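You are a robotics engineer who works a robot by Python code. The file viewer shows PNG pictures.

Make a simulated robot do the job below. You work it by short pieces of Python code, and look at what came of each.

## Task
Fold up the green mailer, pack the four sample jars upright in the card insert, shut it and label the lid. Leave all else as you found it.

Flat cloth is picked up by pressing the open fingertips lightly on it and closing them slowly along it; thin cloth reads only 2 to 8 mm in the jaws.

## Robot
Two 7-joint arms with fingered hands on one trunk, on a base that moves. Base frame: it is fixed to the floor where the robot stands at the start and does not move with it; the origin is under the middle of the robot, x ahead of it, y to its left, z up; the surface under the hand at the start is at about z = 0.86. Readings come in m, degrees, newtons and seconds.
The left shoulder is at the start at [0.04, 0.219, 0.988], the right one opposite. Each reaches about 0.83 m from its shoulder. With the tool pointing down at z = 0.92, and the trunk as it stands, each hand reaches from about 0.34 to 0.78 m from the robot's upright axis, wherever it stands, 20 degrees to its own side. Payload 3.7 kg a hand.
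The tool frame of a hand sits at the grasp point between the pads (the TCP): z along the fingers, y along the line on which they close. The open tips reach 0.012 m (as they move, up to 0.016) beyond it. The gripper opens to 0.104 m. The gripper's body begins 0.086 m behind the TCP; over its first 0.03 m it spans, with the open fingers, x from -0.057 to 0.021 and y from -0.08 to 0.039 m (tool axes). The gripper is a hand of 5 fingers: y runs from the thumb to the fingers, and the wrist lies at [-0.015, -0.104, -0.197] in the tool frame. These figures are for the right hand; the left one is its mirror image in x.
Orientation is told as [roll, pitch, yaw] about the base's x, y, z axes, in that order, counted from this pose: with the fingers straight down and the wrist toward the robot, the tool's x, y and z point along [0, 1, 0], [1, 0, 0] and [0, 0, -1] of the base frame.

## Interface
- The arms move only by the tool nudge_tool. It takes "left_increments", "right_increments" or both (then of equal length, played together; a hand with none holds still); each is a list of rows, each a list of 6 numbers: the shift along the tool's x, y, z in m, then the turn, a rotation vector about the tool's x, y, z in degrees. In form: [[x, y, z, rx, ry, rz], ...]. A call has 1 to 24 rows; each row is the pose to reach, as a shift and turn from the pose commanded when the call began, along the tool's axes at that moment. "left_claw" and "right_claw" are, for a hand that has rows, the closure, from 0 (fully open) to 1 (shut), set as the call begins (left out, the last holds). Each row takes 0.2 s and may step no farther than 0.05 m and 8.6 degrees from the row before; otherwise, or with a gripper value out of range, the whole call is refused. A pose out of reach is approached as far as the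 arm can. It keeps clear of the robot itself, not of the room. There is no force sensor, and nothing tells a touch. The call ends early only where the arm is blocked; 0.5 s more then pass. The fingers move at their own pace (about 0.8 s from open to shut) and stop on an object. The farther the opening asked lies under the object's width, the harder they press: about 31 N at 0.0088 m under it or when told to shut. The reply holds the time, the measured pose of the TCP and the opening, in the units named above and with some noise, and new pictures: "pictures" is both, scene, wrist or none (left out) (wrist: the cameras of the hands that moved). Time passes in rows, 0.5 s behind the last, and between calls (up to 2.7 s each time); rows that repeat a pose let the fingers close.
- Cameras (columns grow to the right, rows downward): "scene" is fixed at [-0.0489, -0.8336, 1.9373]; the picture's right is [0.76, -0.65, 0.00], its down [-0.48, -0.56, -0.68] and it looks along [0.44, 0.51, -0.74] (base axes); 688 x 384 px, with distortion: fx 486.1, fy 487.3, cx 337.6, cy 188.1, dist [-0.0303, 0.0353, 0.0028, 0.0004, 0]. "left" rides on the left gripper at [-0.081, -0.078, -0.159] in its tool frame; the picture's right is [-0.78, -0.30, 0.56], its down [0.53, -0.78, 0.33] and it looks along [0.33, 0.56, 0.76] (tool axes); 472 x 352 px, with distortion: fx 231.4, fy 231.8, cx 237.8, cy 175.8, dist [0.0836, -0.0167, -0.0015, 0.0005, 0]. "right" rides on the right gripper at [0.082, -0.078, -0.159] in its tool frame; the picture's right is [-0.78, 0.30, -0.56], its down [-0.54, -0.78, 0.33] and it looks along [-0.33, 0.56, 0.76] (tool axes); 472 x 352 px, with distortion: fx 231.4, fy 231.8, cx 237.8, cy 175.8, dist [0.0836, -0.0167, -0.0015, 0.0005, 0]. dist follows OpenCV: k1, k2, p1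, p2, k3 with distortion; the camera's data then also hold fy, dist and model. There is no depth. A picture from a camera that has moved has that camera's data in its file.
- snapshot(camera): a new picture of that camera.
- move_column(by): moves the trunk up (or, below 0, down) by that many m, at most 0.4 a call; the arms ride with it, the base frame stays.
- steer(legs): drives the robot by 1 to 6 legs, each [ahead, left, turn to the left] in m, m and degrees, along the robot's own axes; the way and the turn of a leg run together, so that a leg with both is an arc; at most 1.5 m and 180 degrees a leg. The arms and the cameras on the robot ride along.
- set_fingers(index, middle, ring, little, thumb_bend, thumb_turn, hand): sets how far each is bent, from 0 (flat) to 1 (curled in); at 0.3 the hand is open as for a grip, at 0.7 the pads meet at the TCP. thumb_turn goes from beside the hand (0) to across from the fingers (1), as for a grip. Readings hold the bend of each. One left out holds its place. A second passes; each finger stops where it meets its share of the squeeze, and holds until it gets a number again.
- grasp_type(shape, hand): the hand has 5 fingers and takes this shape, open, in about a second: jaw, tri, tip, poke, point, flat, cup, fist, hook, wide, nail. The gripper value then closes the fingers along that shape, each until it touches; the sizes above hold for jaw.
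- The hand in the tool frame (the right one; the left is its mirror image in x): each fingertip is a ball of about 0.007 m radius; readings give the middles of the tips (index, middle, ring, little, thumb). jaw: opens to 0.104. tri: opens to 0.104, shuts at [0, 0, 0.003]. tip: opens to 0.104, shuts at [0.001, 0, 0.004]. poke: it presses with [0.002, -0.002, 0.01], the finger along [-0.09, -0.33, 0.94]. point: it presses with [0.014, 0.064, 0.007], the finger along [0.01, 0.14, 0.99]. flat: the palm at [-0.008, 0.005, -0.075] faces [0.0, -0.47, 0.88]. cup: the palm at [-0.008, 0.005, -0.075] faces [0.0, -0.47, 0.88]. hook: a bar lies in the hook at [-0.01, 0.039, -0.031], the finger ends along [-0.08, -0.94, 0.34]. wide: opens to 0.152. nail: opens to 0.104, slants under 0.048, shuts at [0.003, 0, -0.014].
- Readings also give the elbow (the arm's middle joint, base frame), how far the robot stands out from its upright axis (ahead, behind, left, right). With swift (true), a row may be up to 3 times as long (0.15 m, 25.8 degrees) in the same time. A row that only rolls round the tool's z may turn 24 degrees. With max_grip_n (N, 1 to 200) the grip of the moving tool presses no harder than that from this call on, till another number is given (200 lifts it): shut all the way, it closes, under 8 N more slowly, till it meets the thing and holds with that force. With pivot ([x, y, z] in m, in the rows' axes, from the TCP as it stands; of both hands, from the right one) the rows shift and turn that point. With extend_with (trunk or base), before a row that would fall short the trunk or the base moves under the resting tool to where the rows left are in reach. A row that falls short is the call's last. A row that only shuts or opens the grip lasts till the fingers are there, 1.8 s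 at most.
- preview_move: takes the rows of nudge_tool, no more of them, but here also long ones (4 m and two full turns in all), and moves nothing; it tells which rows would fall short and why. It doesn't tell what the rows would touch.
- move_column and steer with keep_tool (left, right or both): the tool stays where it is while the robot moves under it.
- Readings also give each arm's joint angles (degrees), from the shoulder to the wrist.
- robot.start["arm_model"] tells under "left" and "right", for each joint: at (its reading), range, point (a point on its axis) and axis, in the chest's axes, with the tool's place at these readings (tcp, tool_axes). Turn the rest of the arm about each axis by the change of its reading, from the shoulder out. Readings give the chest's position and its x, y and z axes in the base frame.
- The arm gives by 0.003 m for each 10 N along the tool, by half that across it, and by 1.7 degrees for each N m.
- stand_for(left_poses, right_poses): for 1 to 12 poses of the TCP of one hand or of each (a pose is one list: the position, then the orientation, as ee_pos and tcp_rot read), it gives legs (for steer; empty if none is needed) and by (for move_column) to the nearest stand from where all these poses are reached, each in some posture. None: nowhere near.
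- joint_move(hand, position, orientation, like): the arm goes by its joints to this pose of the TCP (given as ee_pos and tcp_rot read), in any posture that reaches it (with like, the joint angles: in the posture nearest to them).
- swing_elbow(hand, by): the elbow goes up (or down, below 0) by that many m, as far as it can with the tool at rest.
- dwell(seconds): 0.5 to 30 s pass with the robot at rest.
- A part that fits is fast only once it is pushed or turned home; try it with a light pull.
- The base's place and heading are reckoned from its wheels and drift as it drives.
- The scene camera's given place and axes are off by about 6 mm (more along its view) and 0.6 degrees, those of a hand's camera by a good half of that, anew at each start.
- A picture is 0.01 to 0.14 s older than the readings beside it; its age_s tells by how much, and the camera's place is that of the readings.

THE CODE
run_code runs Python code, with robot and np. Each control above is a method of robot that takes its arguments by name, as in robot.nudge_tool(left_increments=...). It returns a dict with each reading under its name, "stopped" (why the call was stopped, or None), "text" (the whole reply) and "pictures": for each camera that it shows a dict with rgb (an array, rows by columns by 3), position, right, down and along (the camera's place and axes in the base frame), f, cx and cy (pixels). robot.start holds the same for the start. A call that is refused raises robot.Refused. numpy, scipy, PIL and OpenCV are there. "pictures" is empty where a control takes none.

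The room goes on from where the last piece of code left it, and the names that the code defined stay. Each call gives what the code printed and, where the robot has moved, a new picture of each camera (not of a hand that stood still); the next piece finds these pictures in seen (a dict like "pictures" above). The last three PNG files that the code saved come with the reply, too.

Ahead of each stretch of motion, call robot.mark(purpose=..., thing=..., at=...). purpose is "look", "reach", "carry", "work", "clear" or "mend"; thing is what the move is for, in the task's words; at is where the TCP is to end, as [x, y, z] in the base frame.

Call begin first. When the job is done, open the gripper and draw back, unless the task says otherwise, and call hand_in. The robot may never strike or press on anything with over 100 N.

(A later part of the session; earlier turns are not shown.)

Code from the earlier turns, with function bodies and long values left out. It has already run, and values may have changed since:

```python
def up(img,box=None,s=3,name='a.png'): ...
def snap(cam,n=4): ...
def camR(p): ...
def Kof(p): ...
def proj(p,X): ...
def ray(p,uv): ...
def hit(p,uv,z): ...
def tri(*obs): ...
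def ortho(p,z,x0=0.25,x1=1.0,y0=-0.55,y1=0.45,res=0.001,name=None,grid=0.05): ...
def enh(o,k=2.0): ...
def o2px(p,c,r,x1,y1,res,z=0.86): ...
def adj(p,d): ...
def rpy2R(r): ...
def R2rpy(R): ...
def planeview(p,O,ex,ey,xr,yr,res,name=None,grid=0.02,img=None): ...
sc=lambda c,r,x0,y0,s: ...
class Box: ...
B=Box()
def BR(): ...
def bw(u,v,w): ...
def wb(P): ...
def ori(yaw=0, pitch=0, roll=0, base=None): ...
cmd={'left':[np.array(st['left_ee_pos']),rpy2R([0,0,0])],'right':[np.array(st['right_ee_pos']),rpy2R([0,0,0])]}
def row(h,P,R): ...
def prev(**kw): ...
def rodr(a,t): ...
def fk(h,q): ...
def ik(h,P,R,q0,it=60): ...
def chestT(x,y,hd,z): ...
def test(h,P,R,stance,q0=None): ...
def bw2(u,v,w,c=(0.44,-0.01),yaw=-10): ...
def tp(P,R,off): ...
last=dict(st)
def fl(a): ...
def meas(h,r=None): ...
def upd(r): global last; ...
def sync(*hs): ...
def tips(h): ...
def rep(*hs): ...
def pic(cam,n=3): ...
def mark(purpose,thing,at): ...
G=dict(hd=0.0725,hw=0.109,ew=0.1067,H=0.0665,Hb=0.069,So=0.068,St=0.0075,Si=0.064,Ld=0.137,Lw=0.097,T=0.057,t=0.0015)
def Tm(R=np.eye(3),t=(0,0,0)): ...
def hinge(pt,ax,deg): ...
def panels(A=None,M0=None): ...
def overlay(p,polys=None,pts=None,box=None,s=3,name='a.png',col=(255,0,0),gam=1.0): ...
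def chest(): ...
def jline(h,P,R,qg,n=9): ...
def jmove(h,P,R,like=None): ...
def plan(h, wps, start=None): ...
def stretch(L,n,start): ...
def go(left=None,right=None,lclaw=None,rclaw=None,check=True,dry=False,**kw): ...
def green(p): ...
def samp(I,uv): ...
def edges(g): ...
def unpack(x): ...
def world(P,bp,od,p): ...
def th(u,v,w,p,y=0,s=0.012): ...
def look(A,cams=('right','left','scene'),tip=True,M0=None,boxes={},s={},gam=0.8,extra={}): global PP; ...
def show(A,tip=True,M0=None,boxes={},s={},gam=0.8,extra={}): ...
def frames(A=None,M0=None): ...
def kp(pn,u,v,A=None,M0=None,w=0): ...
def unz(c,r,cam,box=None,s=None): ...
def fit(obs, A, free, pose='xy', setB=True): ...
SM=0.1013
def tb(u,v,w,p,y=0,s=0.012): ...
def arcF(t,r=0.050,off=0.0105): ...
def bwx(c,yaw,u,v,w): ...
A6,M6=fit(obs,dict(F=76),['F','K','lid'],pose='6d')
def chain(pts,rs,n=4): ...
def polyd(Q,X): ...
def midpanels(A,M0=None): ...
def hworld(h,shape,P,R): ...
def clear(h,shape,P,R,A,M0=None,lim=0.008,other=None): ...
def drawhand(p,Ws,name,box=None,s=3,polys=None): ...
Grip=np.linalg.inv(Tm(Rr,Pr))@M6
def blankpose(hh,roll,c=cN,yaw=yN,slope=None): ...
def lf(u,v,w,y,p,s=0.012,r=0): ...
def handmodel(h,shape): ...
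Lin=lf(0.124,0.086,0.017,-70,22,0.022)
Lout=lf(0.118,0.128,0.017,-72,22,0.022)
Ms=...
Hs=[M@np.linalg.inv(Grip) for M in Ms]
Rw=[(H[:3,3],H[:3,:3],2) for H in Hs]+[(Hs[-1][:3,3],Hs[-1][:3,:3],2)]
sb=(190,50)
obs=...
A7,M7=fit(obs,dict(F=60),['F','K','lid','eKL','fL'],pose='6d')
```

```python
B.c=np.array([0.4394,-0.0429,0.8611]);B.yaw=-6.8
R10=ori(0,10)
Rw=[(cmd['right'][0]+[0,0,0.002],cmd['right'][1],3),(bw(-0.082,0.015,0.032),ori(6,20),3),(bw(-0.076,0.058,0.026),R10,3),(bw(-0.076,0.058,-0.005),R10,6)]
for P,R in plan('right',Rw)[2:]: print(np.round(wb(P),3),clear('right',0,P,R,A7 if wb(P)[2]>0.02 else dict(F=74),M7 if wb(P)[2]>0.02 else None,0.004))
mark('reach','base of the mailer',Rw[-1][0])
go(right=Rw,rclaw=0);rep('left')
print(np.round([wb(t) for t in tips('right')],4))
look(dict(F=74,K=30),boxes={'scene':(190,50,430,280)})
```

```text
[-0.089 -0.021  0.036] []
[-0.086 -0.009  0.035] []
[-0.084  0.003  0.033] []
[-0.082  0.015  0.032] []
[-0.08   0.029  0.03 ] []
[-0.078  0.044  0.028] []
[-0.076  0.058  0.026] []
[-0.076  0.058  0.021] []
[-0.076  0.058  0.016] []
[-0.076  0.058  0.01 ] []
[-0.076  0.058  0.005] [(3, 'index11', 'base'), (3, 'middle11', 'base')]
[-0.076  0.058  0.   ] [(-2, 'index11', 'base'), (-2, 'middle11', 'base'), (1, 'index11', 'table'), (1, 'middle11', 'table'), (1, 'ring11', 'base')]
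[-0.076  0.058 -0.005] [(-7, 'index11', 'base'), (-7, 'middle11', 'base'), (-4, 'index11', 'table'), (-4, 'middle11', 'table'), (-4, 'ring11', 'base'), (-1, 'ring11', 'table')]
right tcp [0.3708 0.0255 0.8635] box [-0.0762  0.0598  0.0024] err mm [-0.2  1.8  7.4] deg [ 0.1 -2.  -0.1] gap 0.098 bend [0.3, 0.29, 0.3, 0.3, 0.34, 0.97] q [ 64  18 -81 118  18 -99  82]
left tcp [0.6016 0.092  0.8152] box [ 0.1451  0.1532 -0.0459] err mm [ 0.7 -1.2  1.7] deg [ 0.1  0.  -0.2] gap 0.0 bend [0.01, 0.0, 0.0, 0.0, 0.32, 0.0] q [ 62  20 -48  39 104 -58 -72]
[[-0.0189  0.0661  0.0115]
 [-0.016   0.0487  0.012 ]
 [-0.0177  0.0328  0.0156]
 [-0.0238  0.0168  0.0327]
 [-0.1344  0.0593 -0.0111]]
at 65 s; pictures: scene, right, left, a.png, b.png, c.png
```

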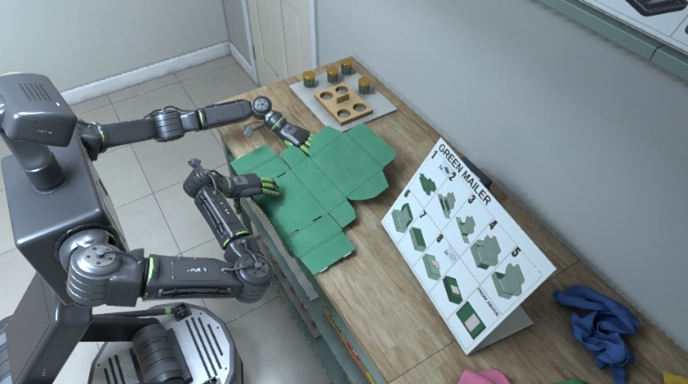

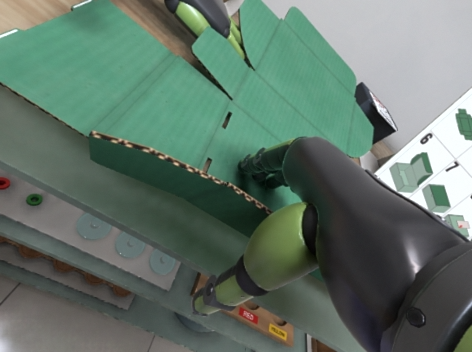

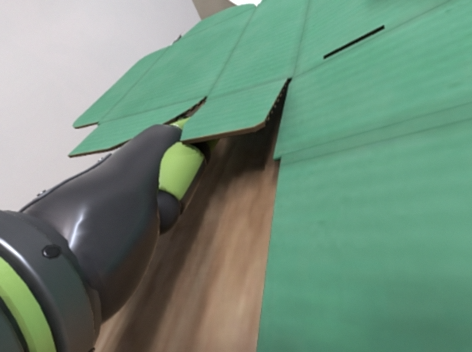

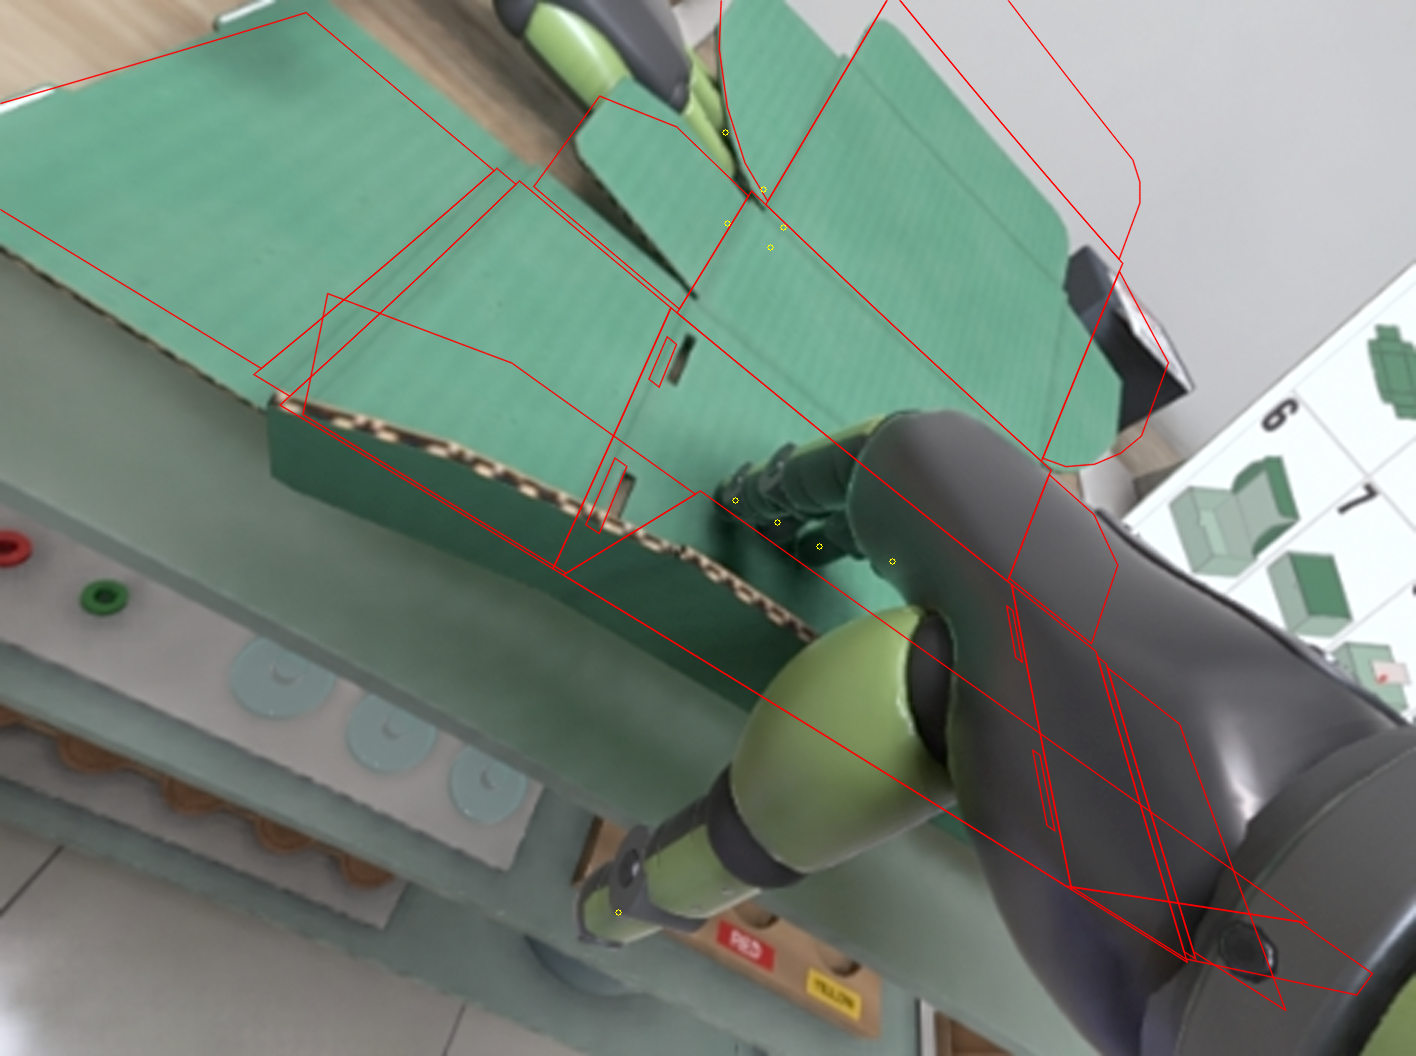

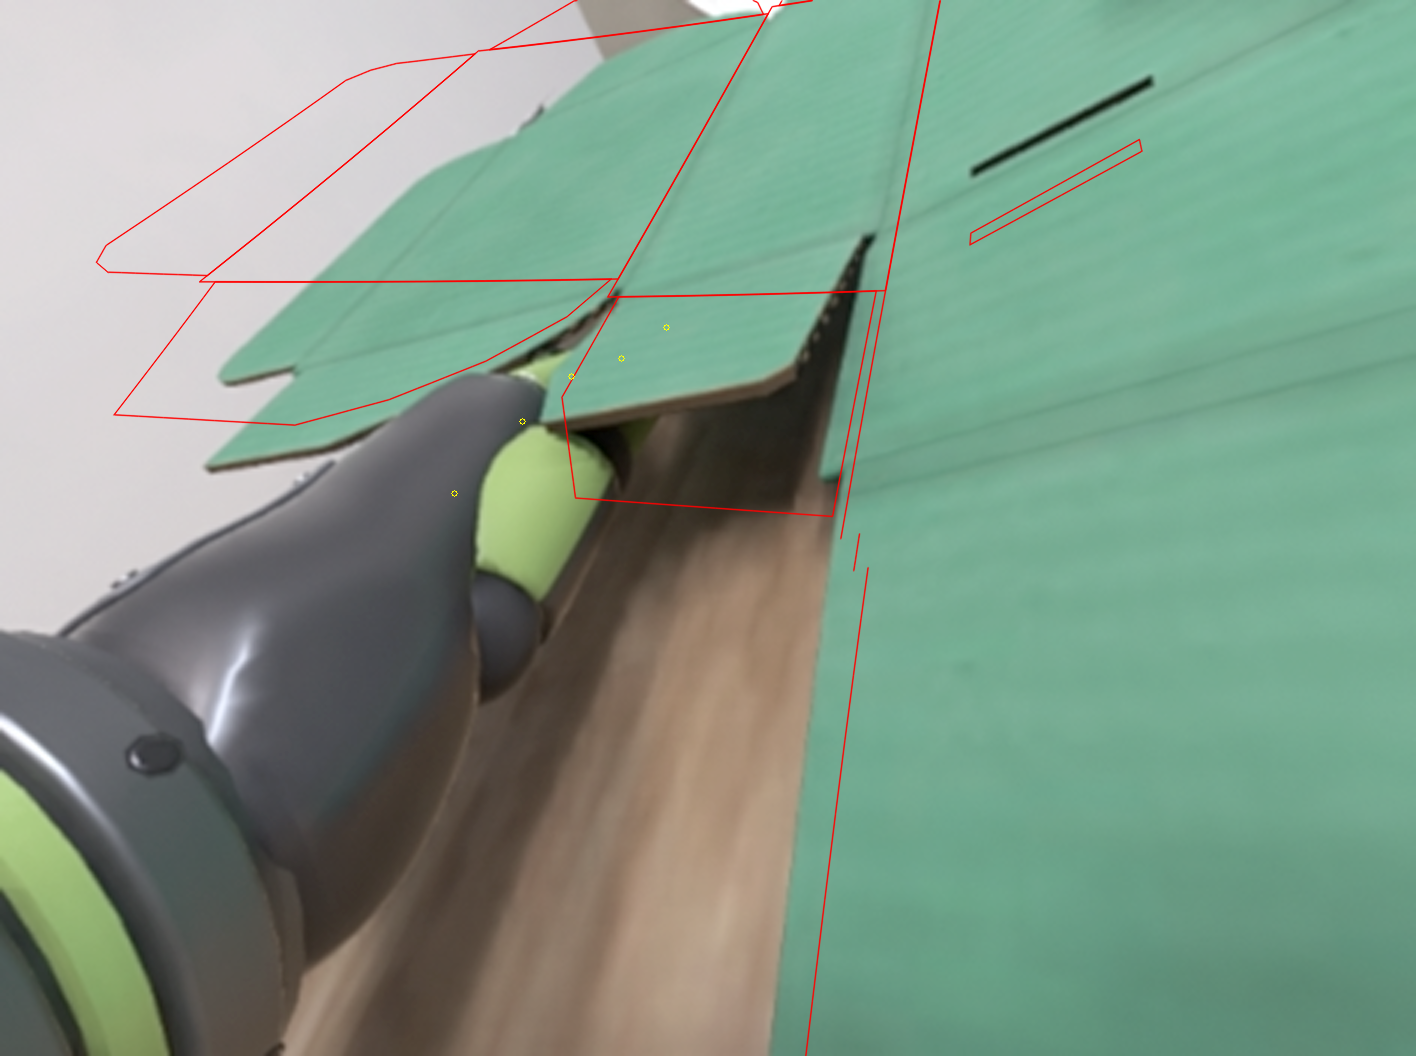

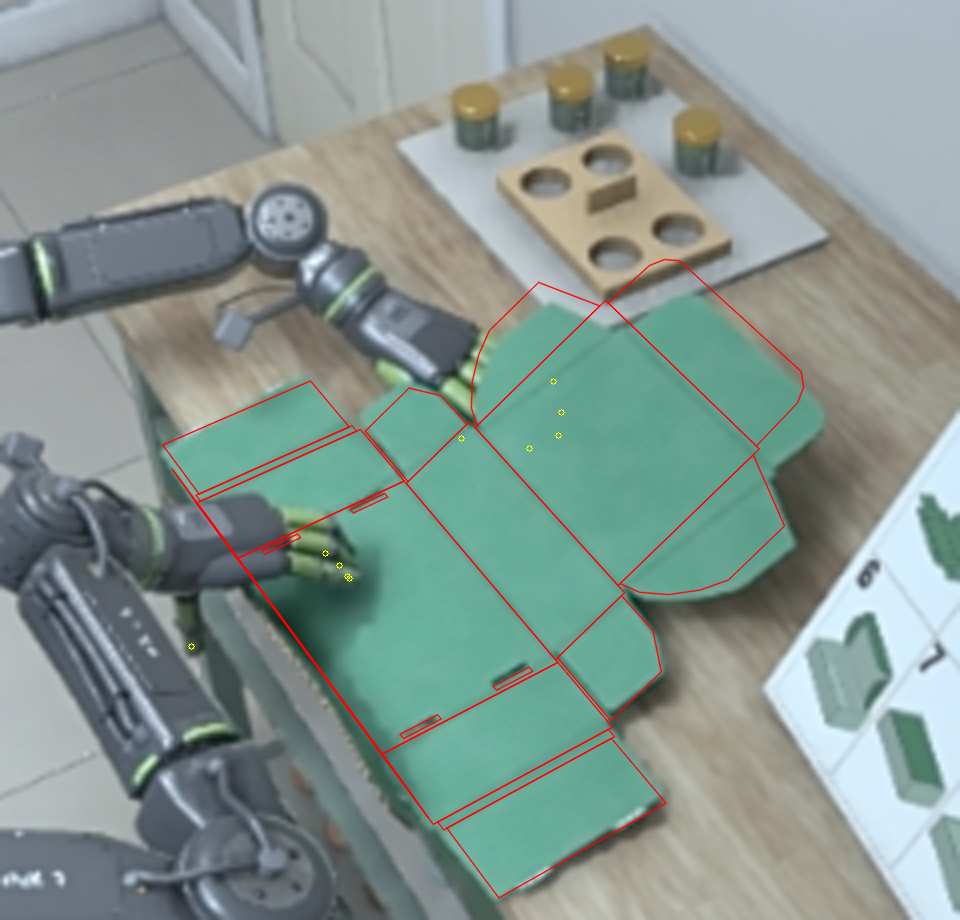

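```python
obs=[('left','base',0.052,SM,(972,174)),('left','base',0.0231,SM,(1153,79)),('left','base',0.0715,0.1046,(873,236)),('left','oL',0.0715,0.176,(820,477)),('left','eKL',0.0735,0.1714,(793,365)),('left','eKL',0.1218,0.1714,(541,421)),('left','lid',0.1395,0.0965,(619,290)),('left','fL',0.252,0.155,(205,466)),
('right','base',0.052,SM,(689,337)),('right','base',0.0231,SM,(672,383)),('right','base',-0.0231,SM,(628,475)),('right','F',-0.1383,0.1046,(684,546)),('right','eFL',-0.1218,0.1714,(276,395)),('right','oL',0.0715,0.176,(537,165)),('right','fL',0.2785,0.0965,(845,56)),
('scene','iR',-0.0667,-0.2481,(499,897),sb),('scene','iR',0.0667,-0.2481,(664,796),sb),('scene','fR',0.252,-0.155,(796,546),sb),('scene','eKR',0.1218,-0.1714,(662,668),sb),('scene','base',0.052,-SM,(527,664),sb)]
A8,M8=fit(obs,dict(F=55,K=15),['F','K','lid','eKL','fL','eFL'],pose='6d')
for n,u,v in (('base',-0.0715,0.1),('base',-0.0715,-0.1),('base',0.0715,0.1),('base',0.0715,-0.1),('F',-0.1383,0.06)): print(n,u,v,np.round(wb(kp(n,u,v,A8,M8)),3))
print(clear('right',0,*meas('right'),A8,M8,0.012));print(clear('left','flat',*meas('left'),A8,M8,0.004))
print(last['text'])
show(A8,M0=M8,boxes={'scene':(180,160,300,260)},s={'scene':9})
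```

```text
d [-4.4 -2.7  0.   5.5 -0.7 -5.9] {'F': 74.8, 'K': 9.7, 'lid': 0.9, 'eKL': 13.9, 'fL': 8.8, 'eFL': -8.1} res [0.5 2.6 2.7 3.3 1.4 1.2 2.6 1.4 1.1 0.2 1.1 0.3 0.6 0.6 0.3 2.1 0.3 0.4
 0.9 0.4]
base -0.0715 0.1 [-0.075  0.097 -0.003]
base -0.0715 -0.1 [-0.075 -0.103 -0.001]
base 0.0715 0.1 [0.067 0.097 0.012]
base 0.0715 -0.1 [ 0.067 -0.103  0.014]
F -0.1383 0.06 [-0.099  0.058  0.06 ]
[(-1, 'index11', 'base'), (-1, 'middle11', 'base'), (2, 'ring11', 'base'), (3, 'thumb4', 'F'), (5, 'middle11', 'table'), (6, 'index11', 'table'), (9, 'ring11', 'table')]
[(-3, 'thumb14', 'eKL'), (-3, 'thumb15', 'K'), (-2, 'palm0', 'eKL'), (1, 'index2', 'fL'), (2, 'middle1', 'fL'), (4, 'index0', 'eKL')]
clock: 64.3
left_ee_pos: [0.6016, 0.092, 0.8152]
left_tcp_rot: [0.0, -21.9, -73.7]
left_finger_gap: 0.0
left_shape: flat
left_bend: [0.01, 0.0, 0.0, 0.0, 0.32, 0.0]
left_fingertips: [[-0.011, 0.0936, -0.0213], [0.011, 0.1061, -0.0191], [0.0314, 0.0969, -0.025], [0.0553, 0.0762, -0.0362], [-0.0394, 0.0575, -0.0475]]
left_joint angles: [62.1, 19.8, -47.8, 38.7, 104.2, -58.0, -71.9]
left_elbow: [0.2866, 0.3455, 0.9855]
right_ee_pos: [0.3708, 0.0255, 0.8635]
right_tcp_rot: [0.1, -12.0, -6.9]
right_finger_gap: 0.098
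right_shape: jaw
right_bend: [0.3, 0.29, 0.3, 0.3, 0.34, 0.97]
right_fingertips: [[0.0064, 0.058, 0.003], [-0.011, 0.0609, 0.0031], [-0.0269, 0.06, -0.0008], [-0.0429, 0.0576, -0.0188], [-0.0006, -0.0597, 0.0011]]
right_joint angles: [63.7, 18.2, -80.7, 117.7, 18.0, -99.0, 82.4]
right_elbow: [0.1819, -0.2589, 0.9853]
right joints allow a turn about the tool's z of: [80.0, -240.0]
trunk travel left (down, up): [-0.355, 0.116]
robot x, y, heading: [-0.0768, 0.0903, -9.9]
stands out: [0.752, 0.372, 0.385, 0.359]
chest position: [-0.0776, 0.0922, 1.117]
chest axes: [[0.9847, -0.174, -0.0009], [0.174, 0.9847, -0.0006], [0.001, 0.0004, 1.0]]
at 65 s; pictures: a.png, b.png, c.png
```

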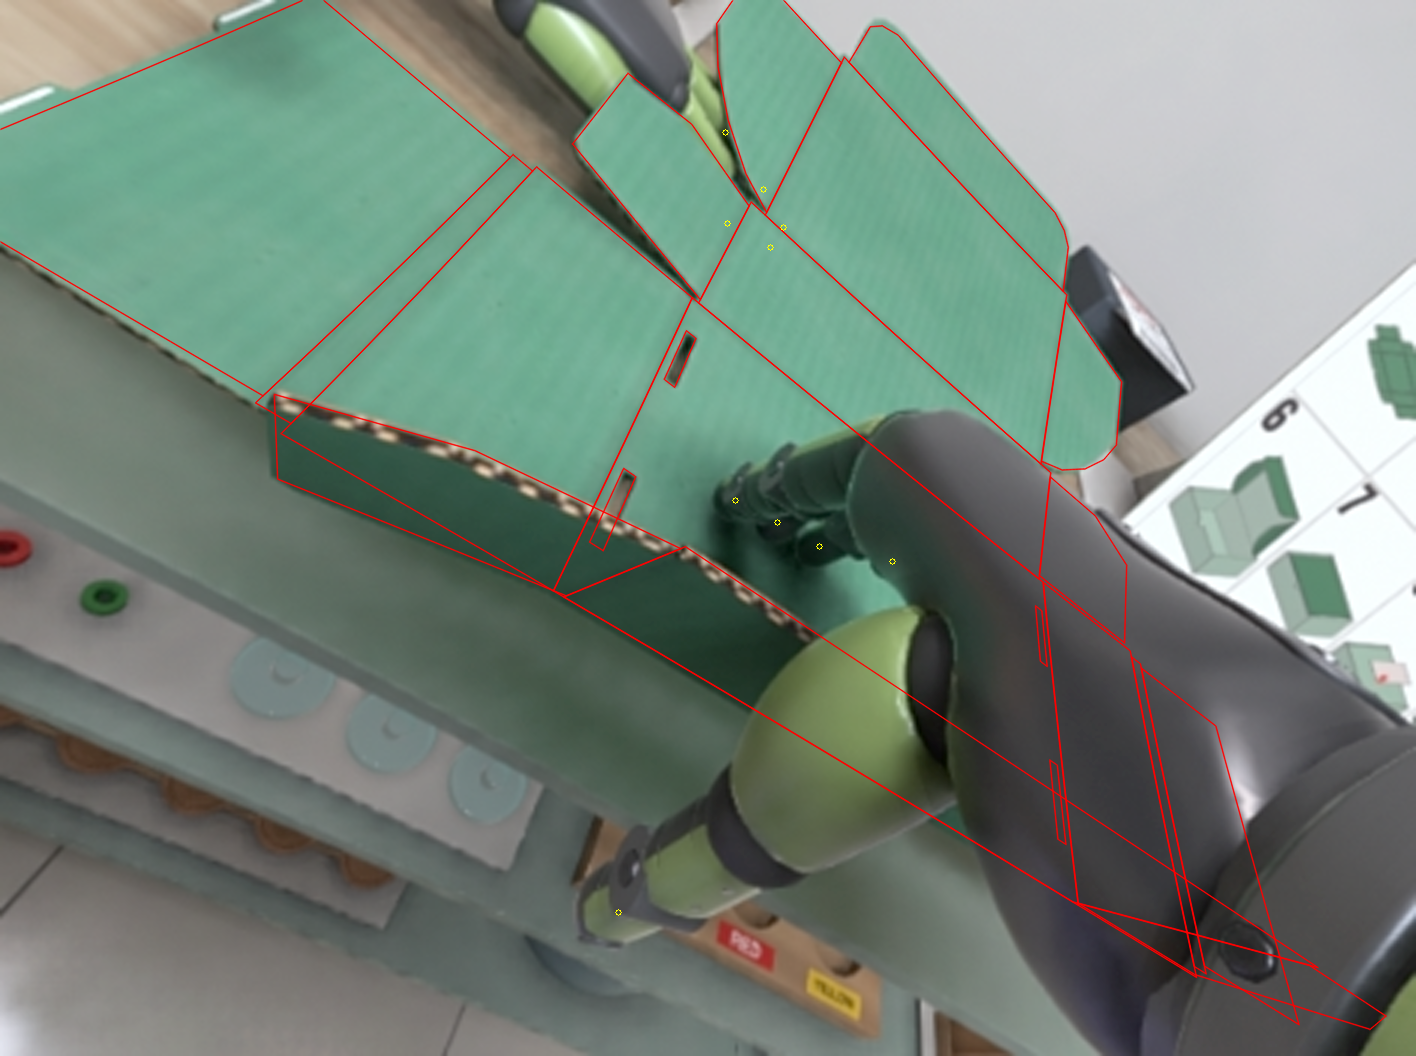

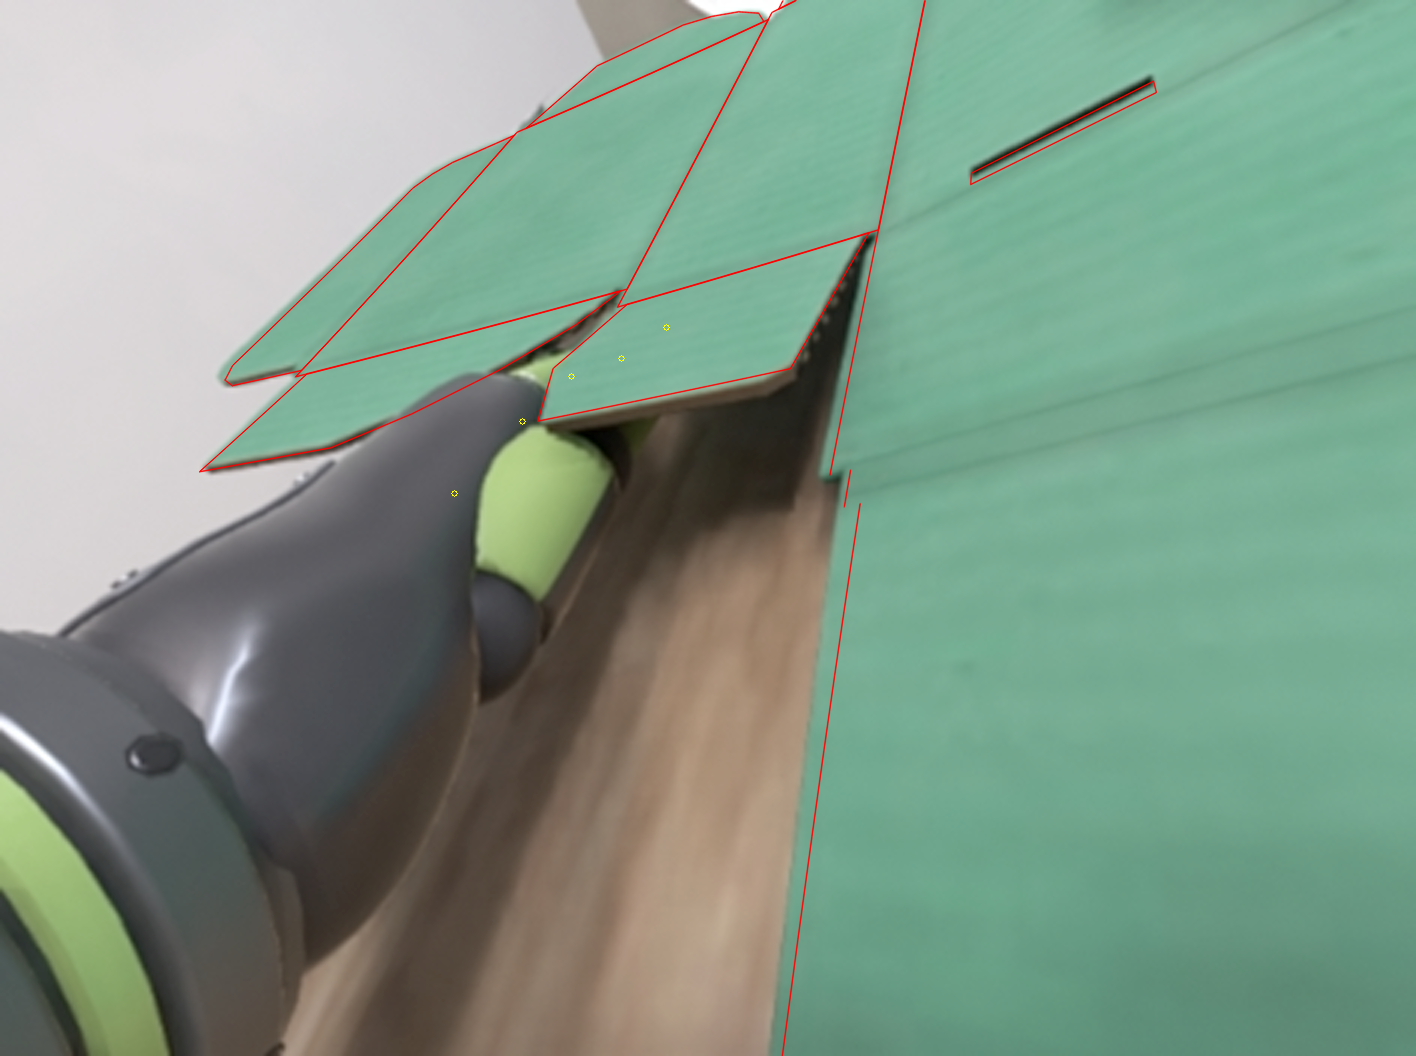

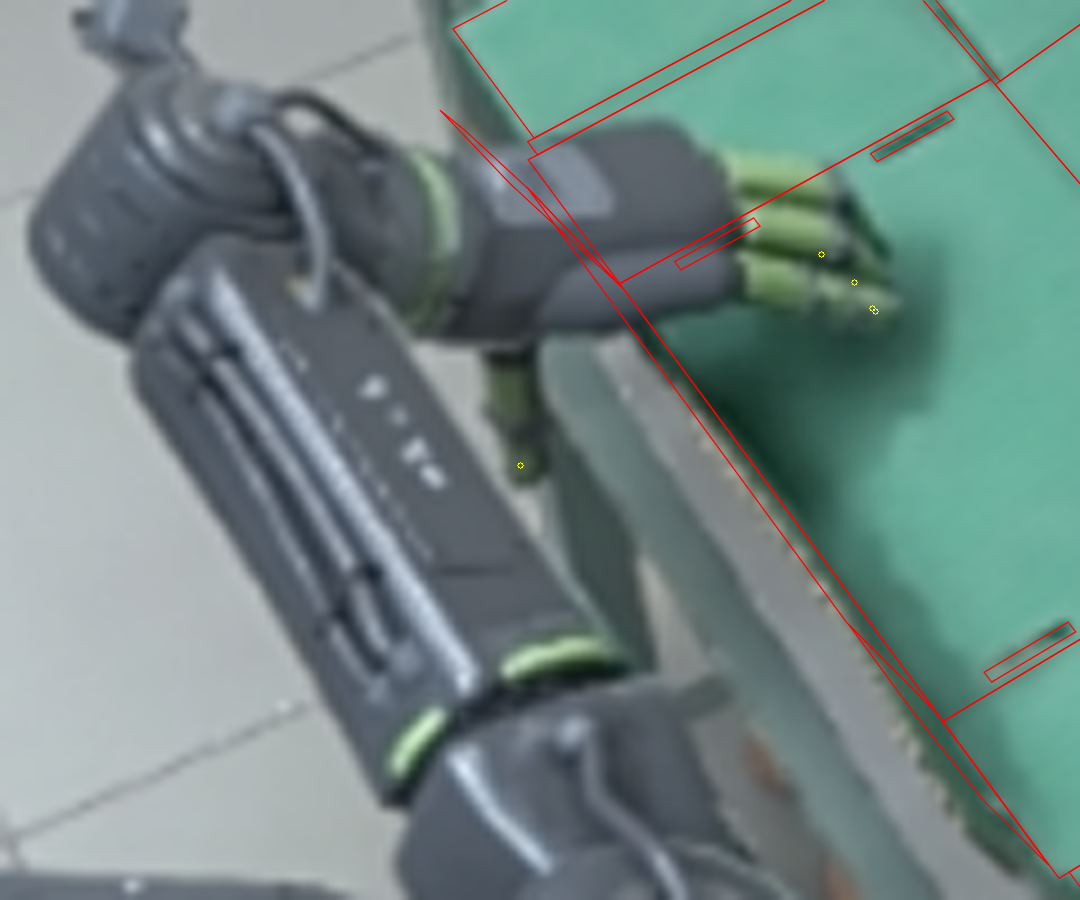

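```python
B.c=np.array([0.4394,-0.0429,0.8611])+BR()@np.array([-0.0035,-0.003,0]);print(np.round([wb(t) for t in tips('left')],4))
def arcK(t,r=0.054,off=0.0105):
    a=np.radians(t);return G['hd']+r*np.cos(a)+off*np.sin(a), r*np.sin(a)-off*np.cos(a)
RH=(bw(-0.066,0.06,-0.003),ori(0,7))
WR=hworld('right',0,RH[0]+[0,0,0.007],RH[1])
LK=[]
for t in (35,45,55,65,75,85,95,105,115,125,133,140,145):
    u,w=arcK(t);y=np.interp(t,[30,85,145],[-68,-88,-90]);p=np.interp(t,[30,90,145],[24,16,8]);v=np.interp(t,[25,60],[0.102,0.088])
    q=lf(u,v,w,y,p,1);LK.append(q)
    print(t,[c for c in clear('left','flat',q[0],q[1],dict(F=80,K=t,eKL=5,lid=min(0,135-t)),None,0.002,WR)])
go(left=LK,dry=True);
print(clear('right',0,RH[0]+[0,0,0.007],RH[1],dict(F=80,K=135),None,0.006))
```

```text
[[0.1694 0.0793 0.0088]
 [0.1945 0.0765 0.0114]
 [0.2091 0.0944 0.0134]
 [0.2219 0.1252 0.0161]
 [0.1263 0.1079 0.0196]]
35 [(-7, 'thumb6', 'eKL'), (-2, 'thumb14', 'K'), (1, 'palm0', 'eKL')]
45 [(-5, 'thumb6', 'eKL'), (-2, 'thumb14', 'K')]
55 [(-4, 'thumb12', 'eKL'), (-3, 'thumb13', 'K')]
65 [(-3, 'thumb12', 'eKL'), (-2, 'thumb13', 'K')]
75 [(-1, 'thumb13', 'K'), (-1, 'thumb13', 'eKL')]
85 [(0, 'thumb13', 'eKL'), (0, 'thumb15', 'K')]
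95 [(0, 'thumb15', 'K'), (1, 'thumb13', 'eKL')]
105 [(0, 'thumb15', 'K'), (1, 'thumb13', 'eKL')]
115 [(0, 'thumb15', 'K')]
125 [(0, 'thumb15', 'K')]
133 [(0, 'thumb15', 'K')]
140 [(0, 'thumb15', 'K')]
145 [(0, 'thumb15', 'K')]
13 rows left hand would fall short: row 5, 6 (row 5: the arm is stretched; short by 0.006 m and 3.0 degrees; another posture of the arm reaches the last pose; with extend_with the robot looks for a place from which the rows are in reach)
left fingertips at the last pose, as now bent (base frame): [[0.506, -0.004, 0.884], [0.527, -0.018, 0.883], [0.549, -0.011, 0.887], [0.574, 0.009, 0.896], [0.481, 0.041, 0.904]]
[(-1, 'index11', 'base'), (-1, 'middle11', 'base'), (2, 'index11', 'table'), (2, 'middle11', 'table'), (2, 'ring11', 'base'), (3, 'thumb4', 'F'), (5, 'ring11', 'table')]
at 65 s; pictures: scene
```

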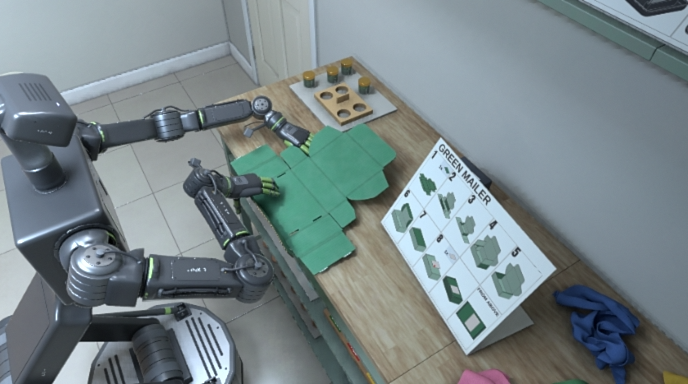

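```python
def kq(t,off=0.0105):
    u,w=arcK(t,off=off);y=np.interp(t,[30,85,120,145],[-67,-78,-86,-88]);p=np.interp(t,[30,90,145],[24,17,8]);v=np.interp(t,[25,60],[0.104,0.088])
    return lf(u,v,w,y,p,1)
LK=[kq(t) for t in (31,31,37,44,52,60,68,76,84,92,100)]
LK[0]=(cmd['left'][0],cmd['left'][1],1)
mark('work','back wall of the mailer',LK[-1][0])
go(left=LK,right=[(RH[0],RH[1],2),(RH[0],RH[1],9)])
print(np.round([wb(t) for t in tips('right')],4));print(np.round([wb(t) for t in tips('left')],4))
look(dict(F=78,K=100),boxes={'scene':(190,50,430,280)})
```

```text
left tcp [0.5606 0.0796 0.8614] box [0.1093 0.139  0.0003] err mm [ 2.3 -1.6  4.9] deg [-0.2 -0.2  0.6] gap 0.0 bend [0.0, 0.0, 0.0, 0.0, 0.33, 0.0] q [ 68  21 -54  46 104 -70 -69]
right tcp [0.3794 0.0221 0.863 ] box [-0.0638  0.0604  0.0019] err mm [2.2 0.4 4.9] deg [-0.  -1.5 -0.2] gap 0.0986 bend [0.3, 0.26, 0.3, 0.3, 0.34, 0.97] q [ 64  18 -79 115  22 -98  80]
[[-4.500e-03  6.570e-02  7.200e-03]
 [ 1.000e-04  5.120e-02  8.700e-03]
 [-4.600e-03  3.330e-02  1.160e-02]
 [-9.700e-03  1.730e-02  2.900e-02]
 [-1.227e-01  6.000e-02 -8.000e-03]]
[[0.1121 0.0536 0.0469]
 [0.1349 0.0449 0.048 ]
 [0.154  0.0585 0.0505]
 [0.1739 0.0849 0.0558]
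 [0.0772 0.0903 0.0619]]
at 67 s; pictures: scene, right, left, a.png, b.png, c.png
```

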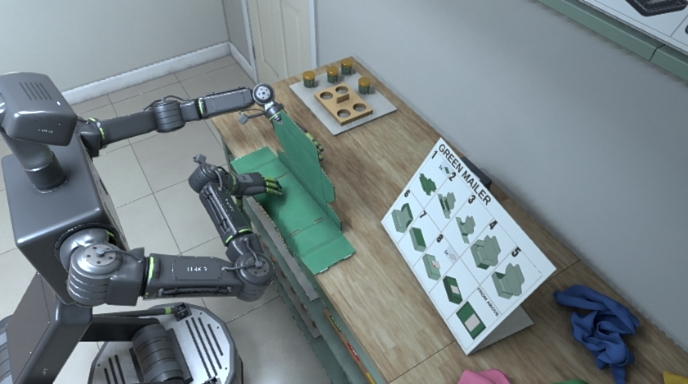

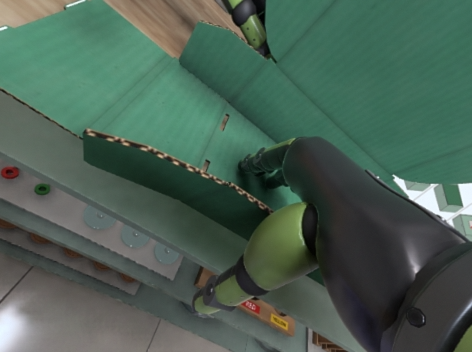

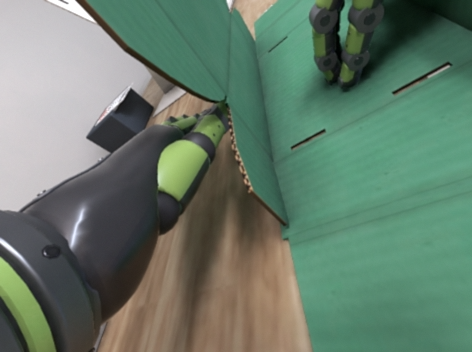

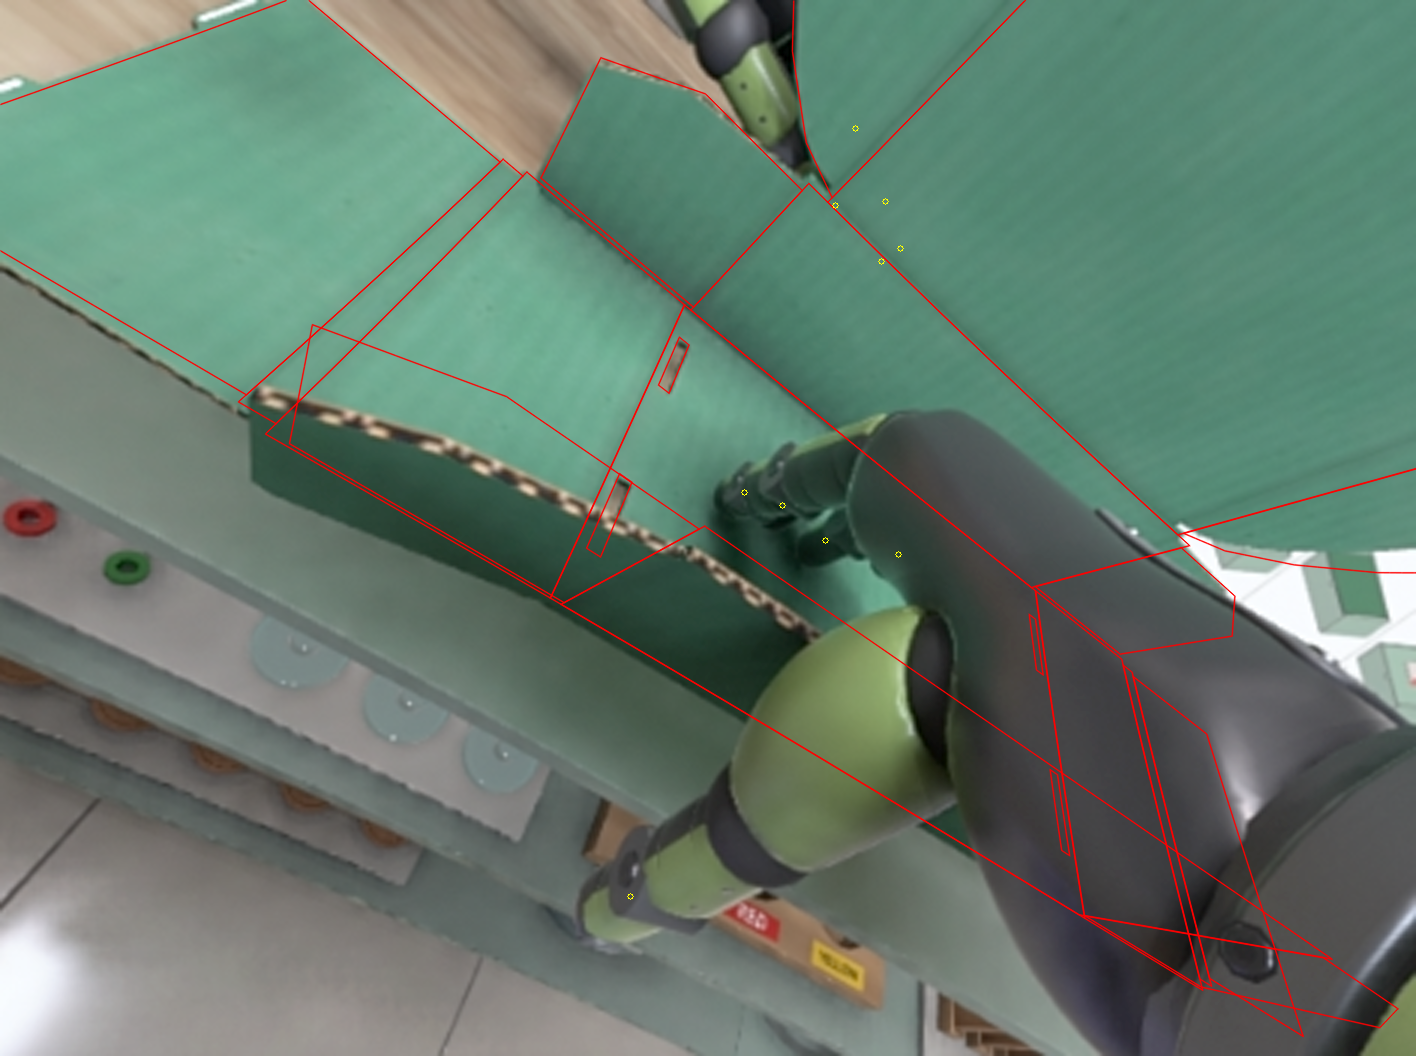

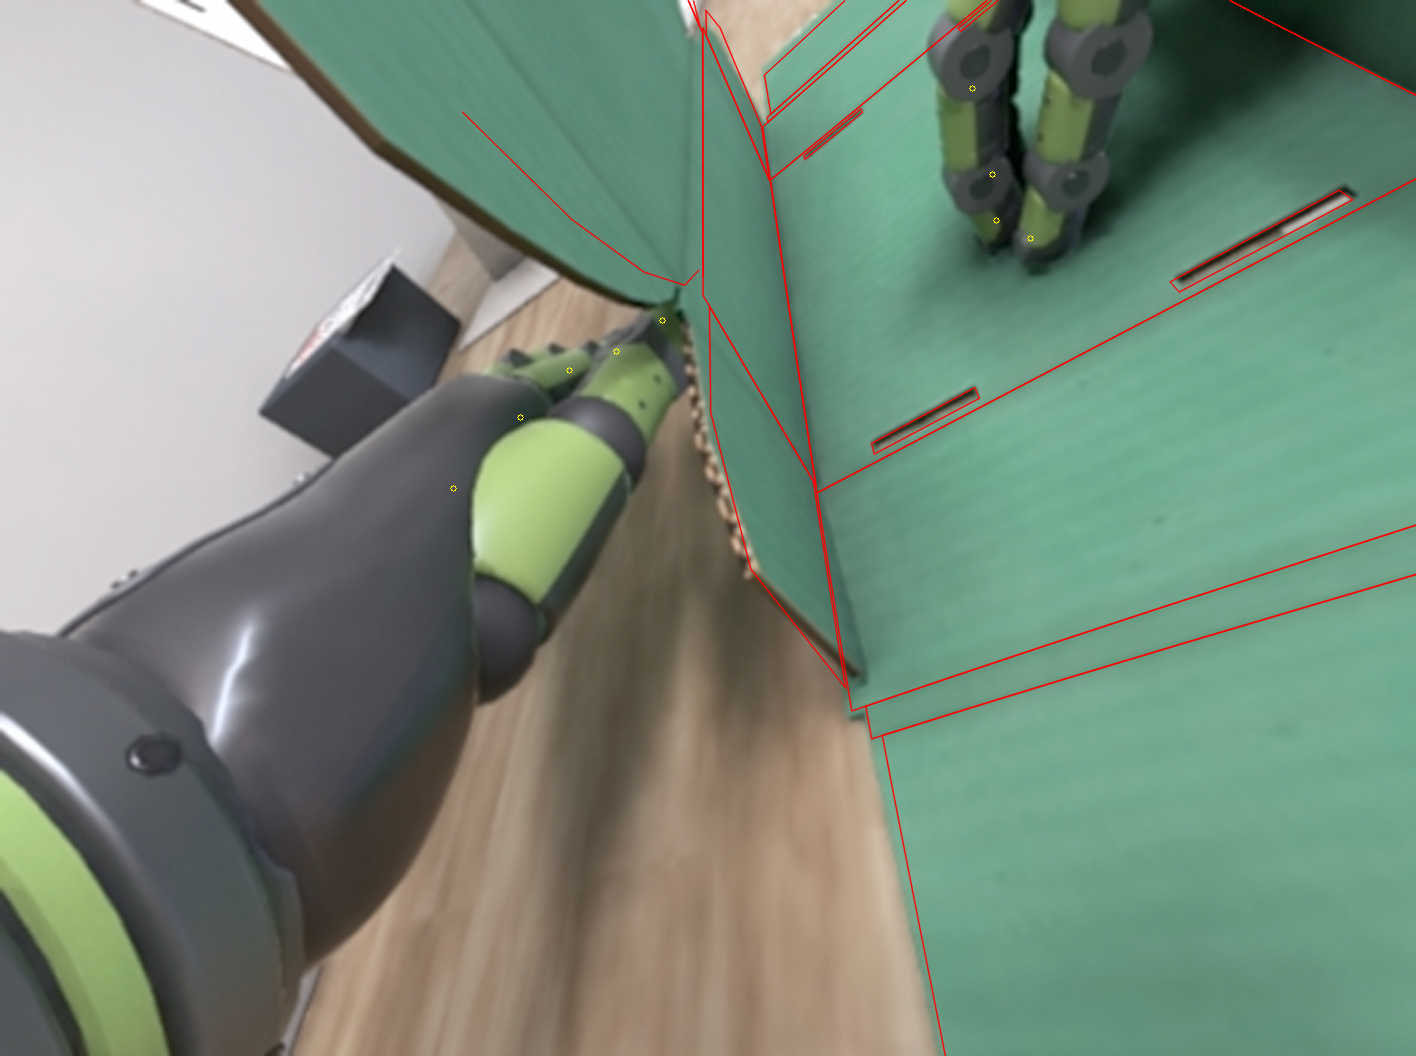

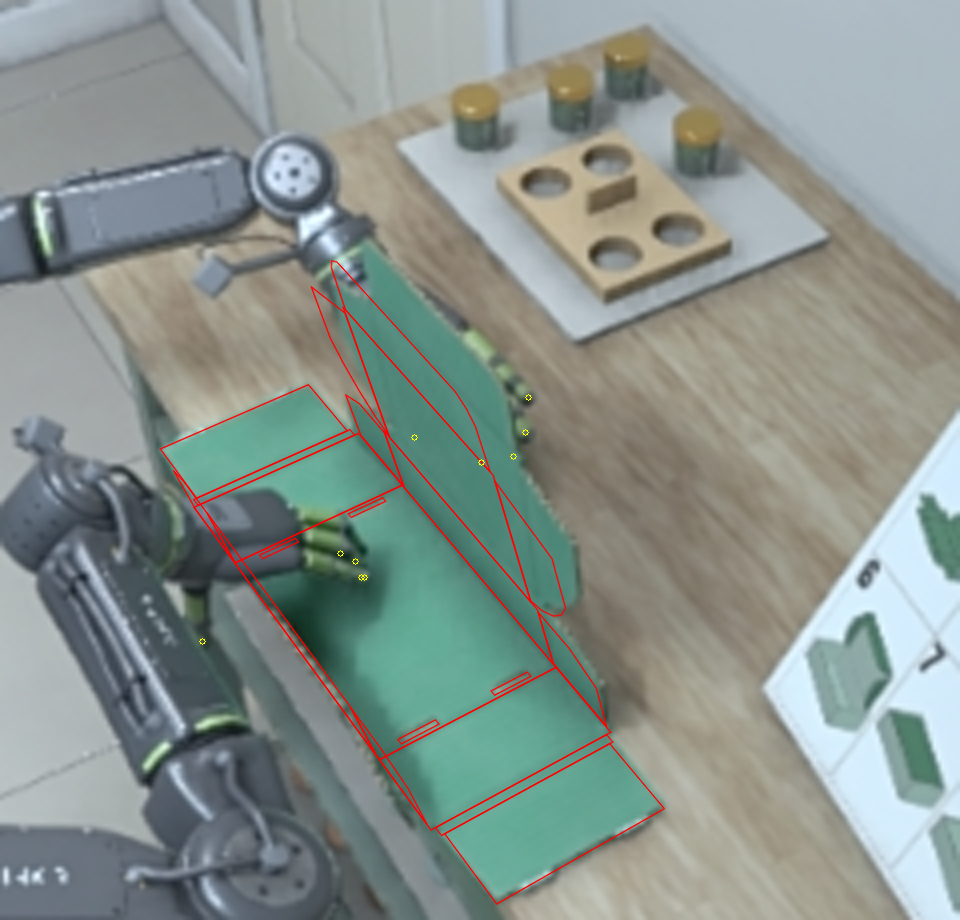

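```python
def kq2(t):
    P,R,s=kq(t,off=0.008);return (P+BR()@np.array([-0.002,0,-0.005]),R,1)
LK=[kq2(t) for t in (102,108,116,124,131,137,142,145)]
RH2=(bw(-0.076,0.06,-0.005),ori(0,10))
mark('work','back wall of the mailer',LK[-1][0])
go(left=LK,right=[(RH2[0],RH2[1],3),(RH2[0],RH2[1],5)])
print(np.round([wb(t) for t in tips('right')],4));print(np.round([wb(t) for t in tips('left')],4))
look(dict(F=76,K=140,lid=-5),boxes={'scene':(170,60,410,290)})
```

```text
left tcp [0.5224 0.0858 0.8493] box [ 0.0707  0.1406 -0.0118] err mm [ 0.7 -3.   8.7] deg [-0.5 -0.   0.4] gap 0.0 bend [0.0, 0.0, 0.0, 0.0, 0.7, 0.0] q [ 67  24 -57  55 100 -74 -65]
right tcp [0.3696 0.0243 0.8617] box [-0.0738  0.0615  0.0006] err mm [2.2 1.5 5.6] deg [ 0.  -1.7  0.2] gap 0.0985 bend [0.3, 0.3, 0.3, 0.3, 0.34, 0.97] q [ 63  18 -81 118  18 -99  82]
[[-0.0165  0.068   0.0097]
 [-0.0155  0.0504  0.009 ]
 [-0.0151  0.0348  0.0136]
 [-0.021   0.0187  0.0307]
 [-0.132   0.0607 -0.0126]]
[[0.063  0.0491 0.0242]
 [0.0853 0.039  0.0235]
 [0.1059 0.0499 0.0272]
 [0.1289 0.073  0.0353]
 [0.0318 0.0904 0.0423]]
at 69 s; pictures: scene, right, left, a.png, b.png, c.png
```

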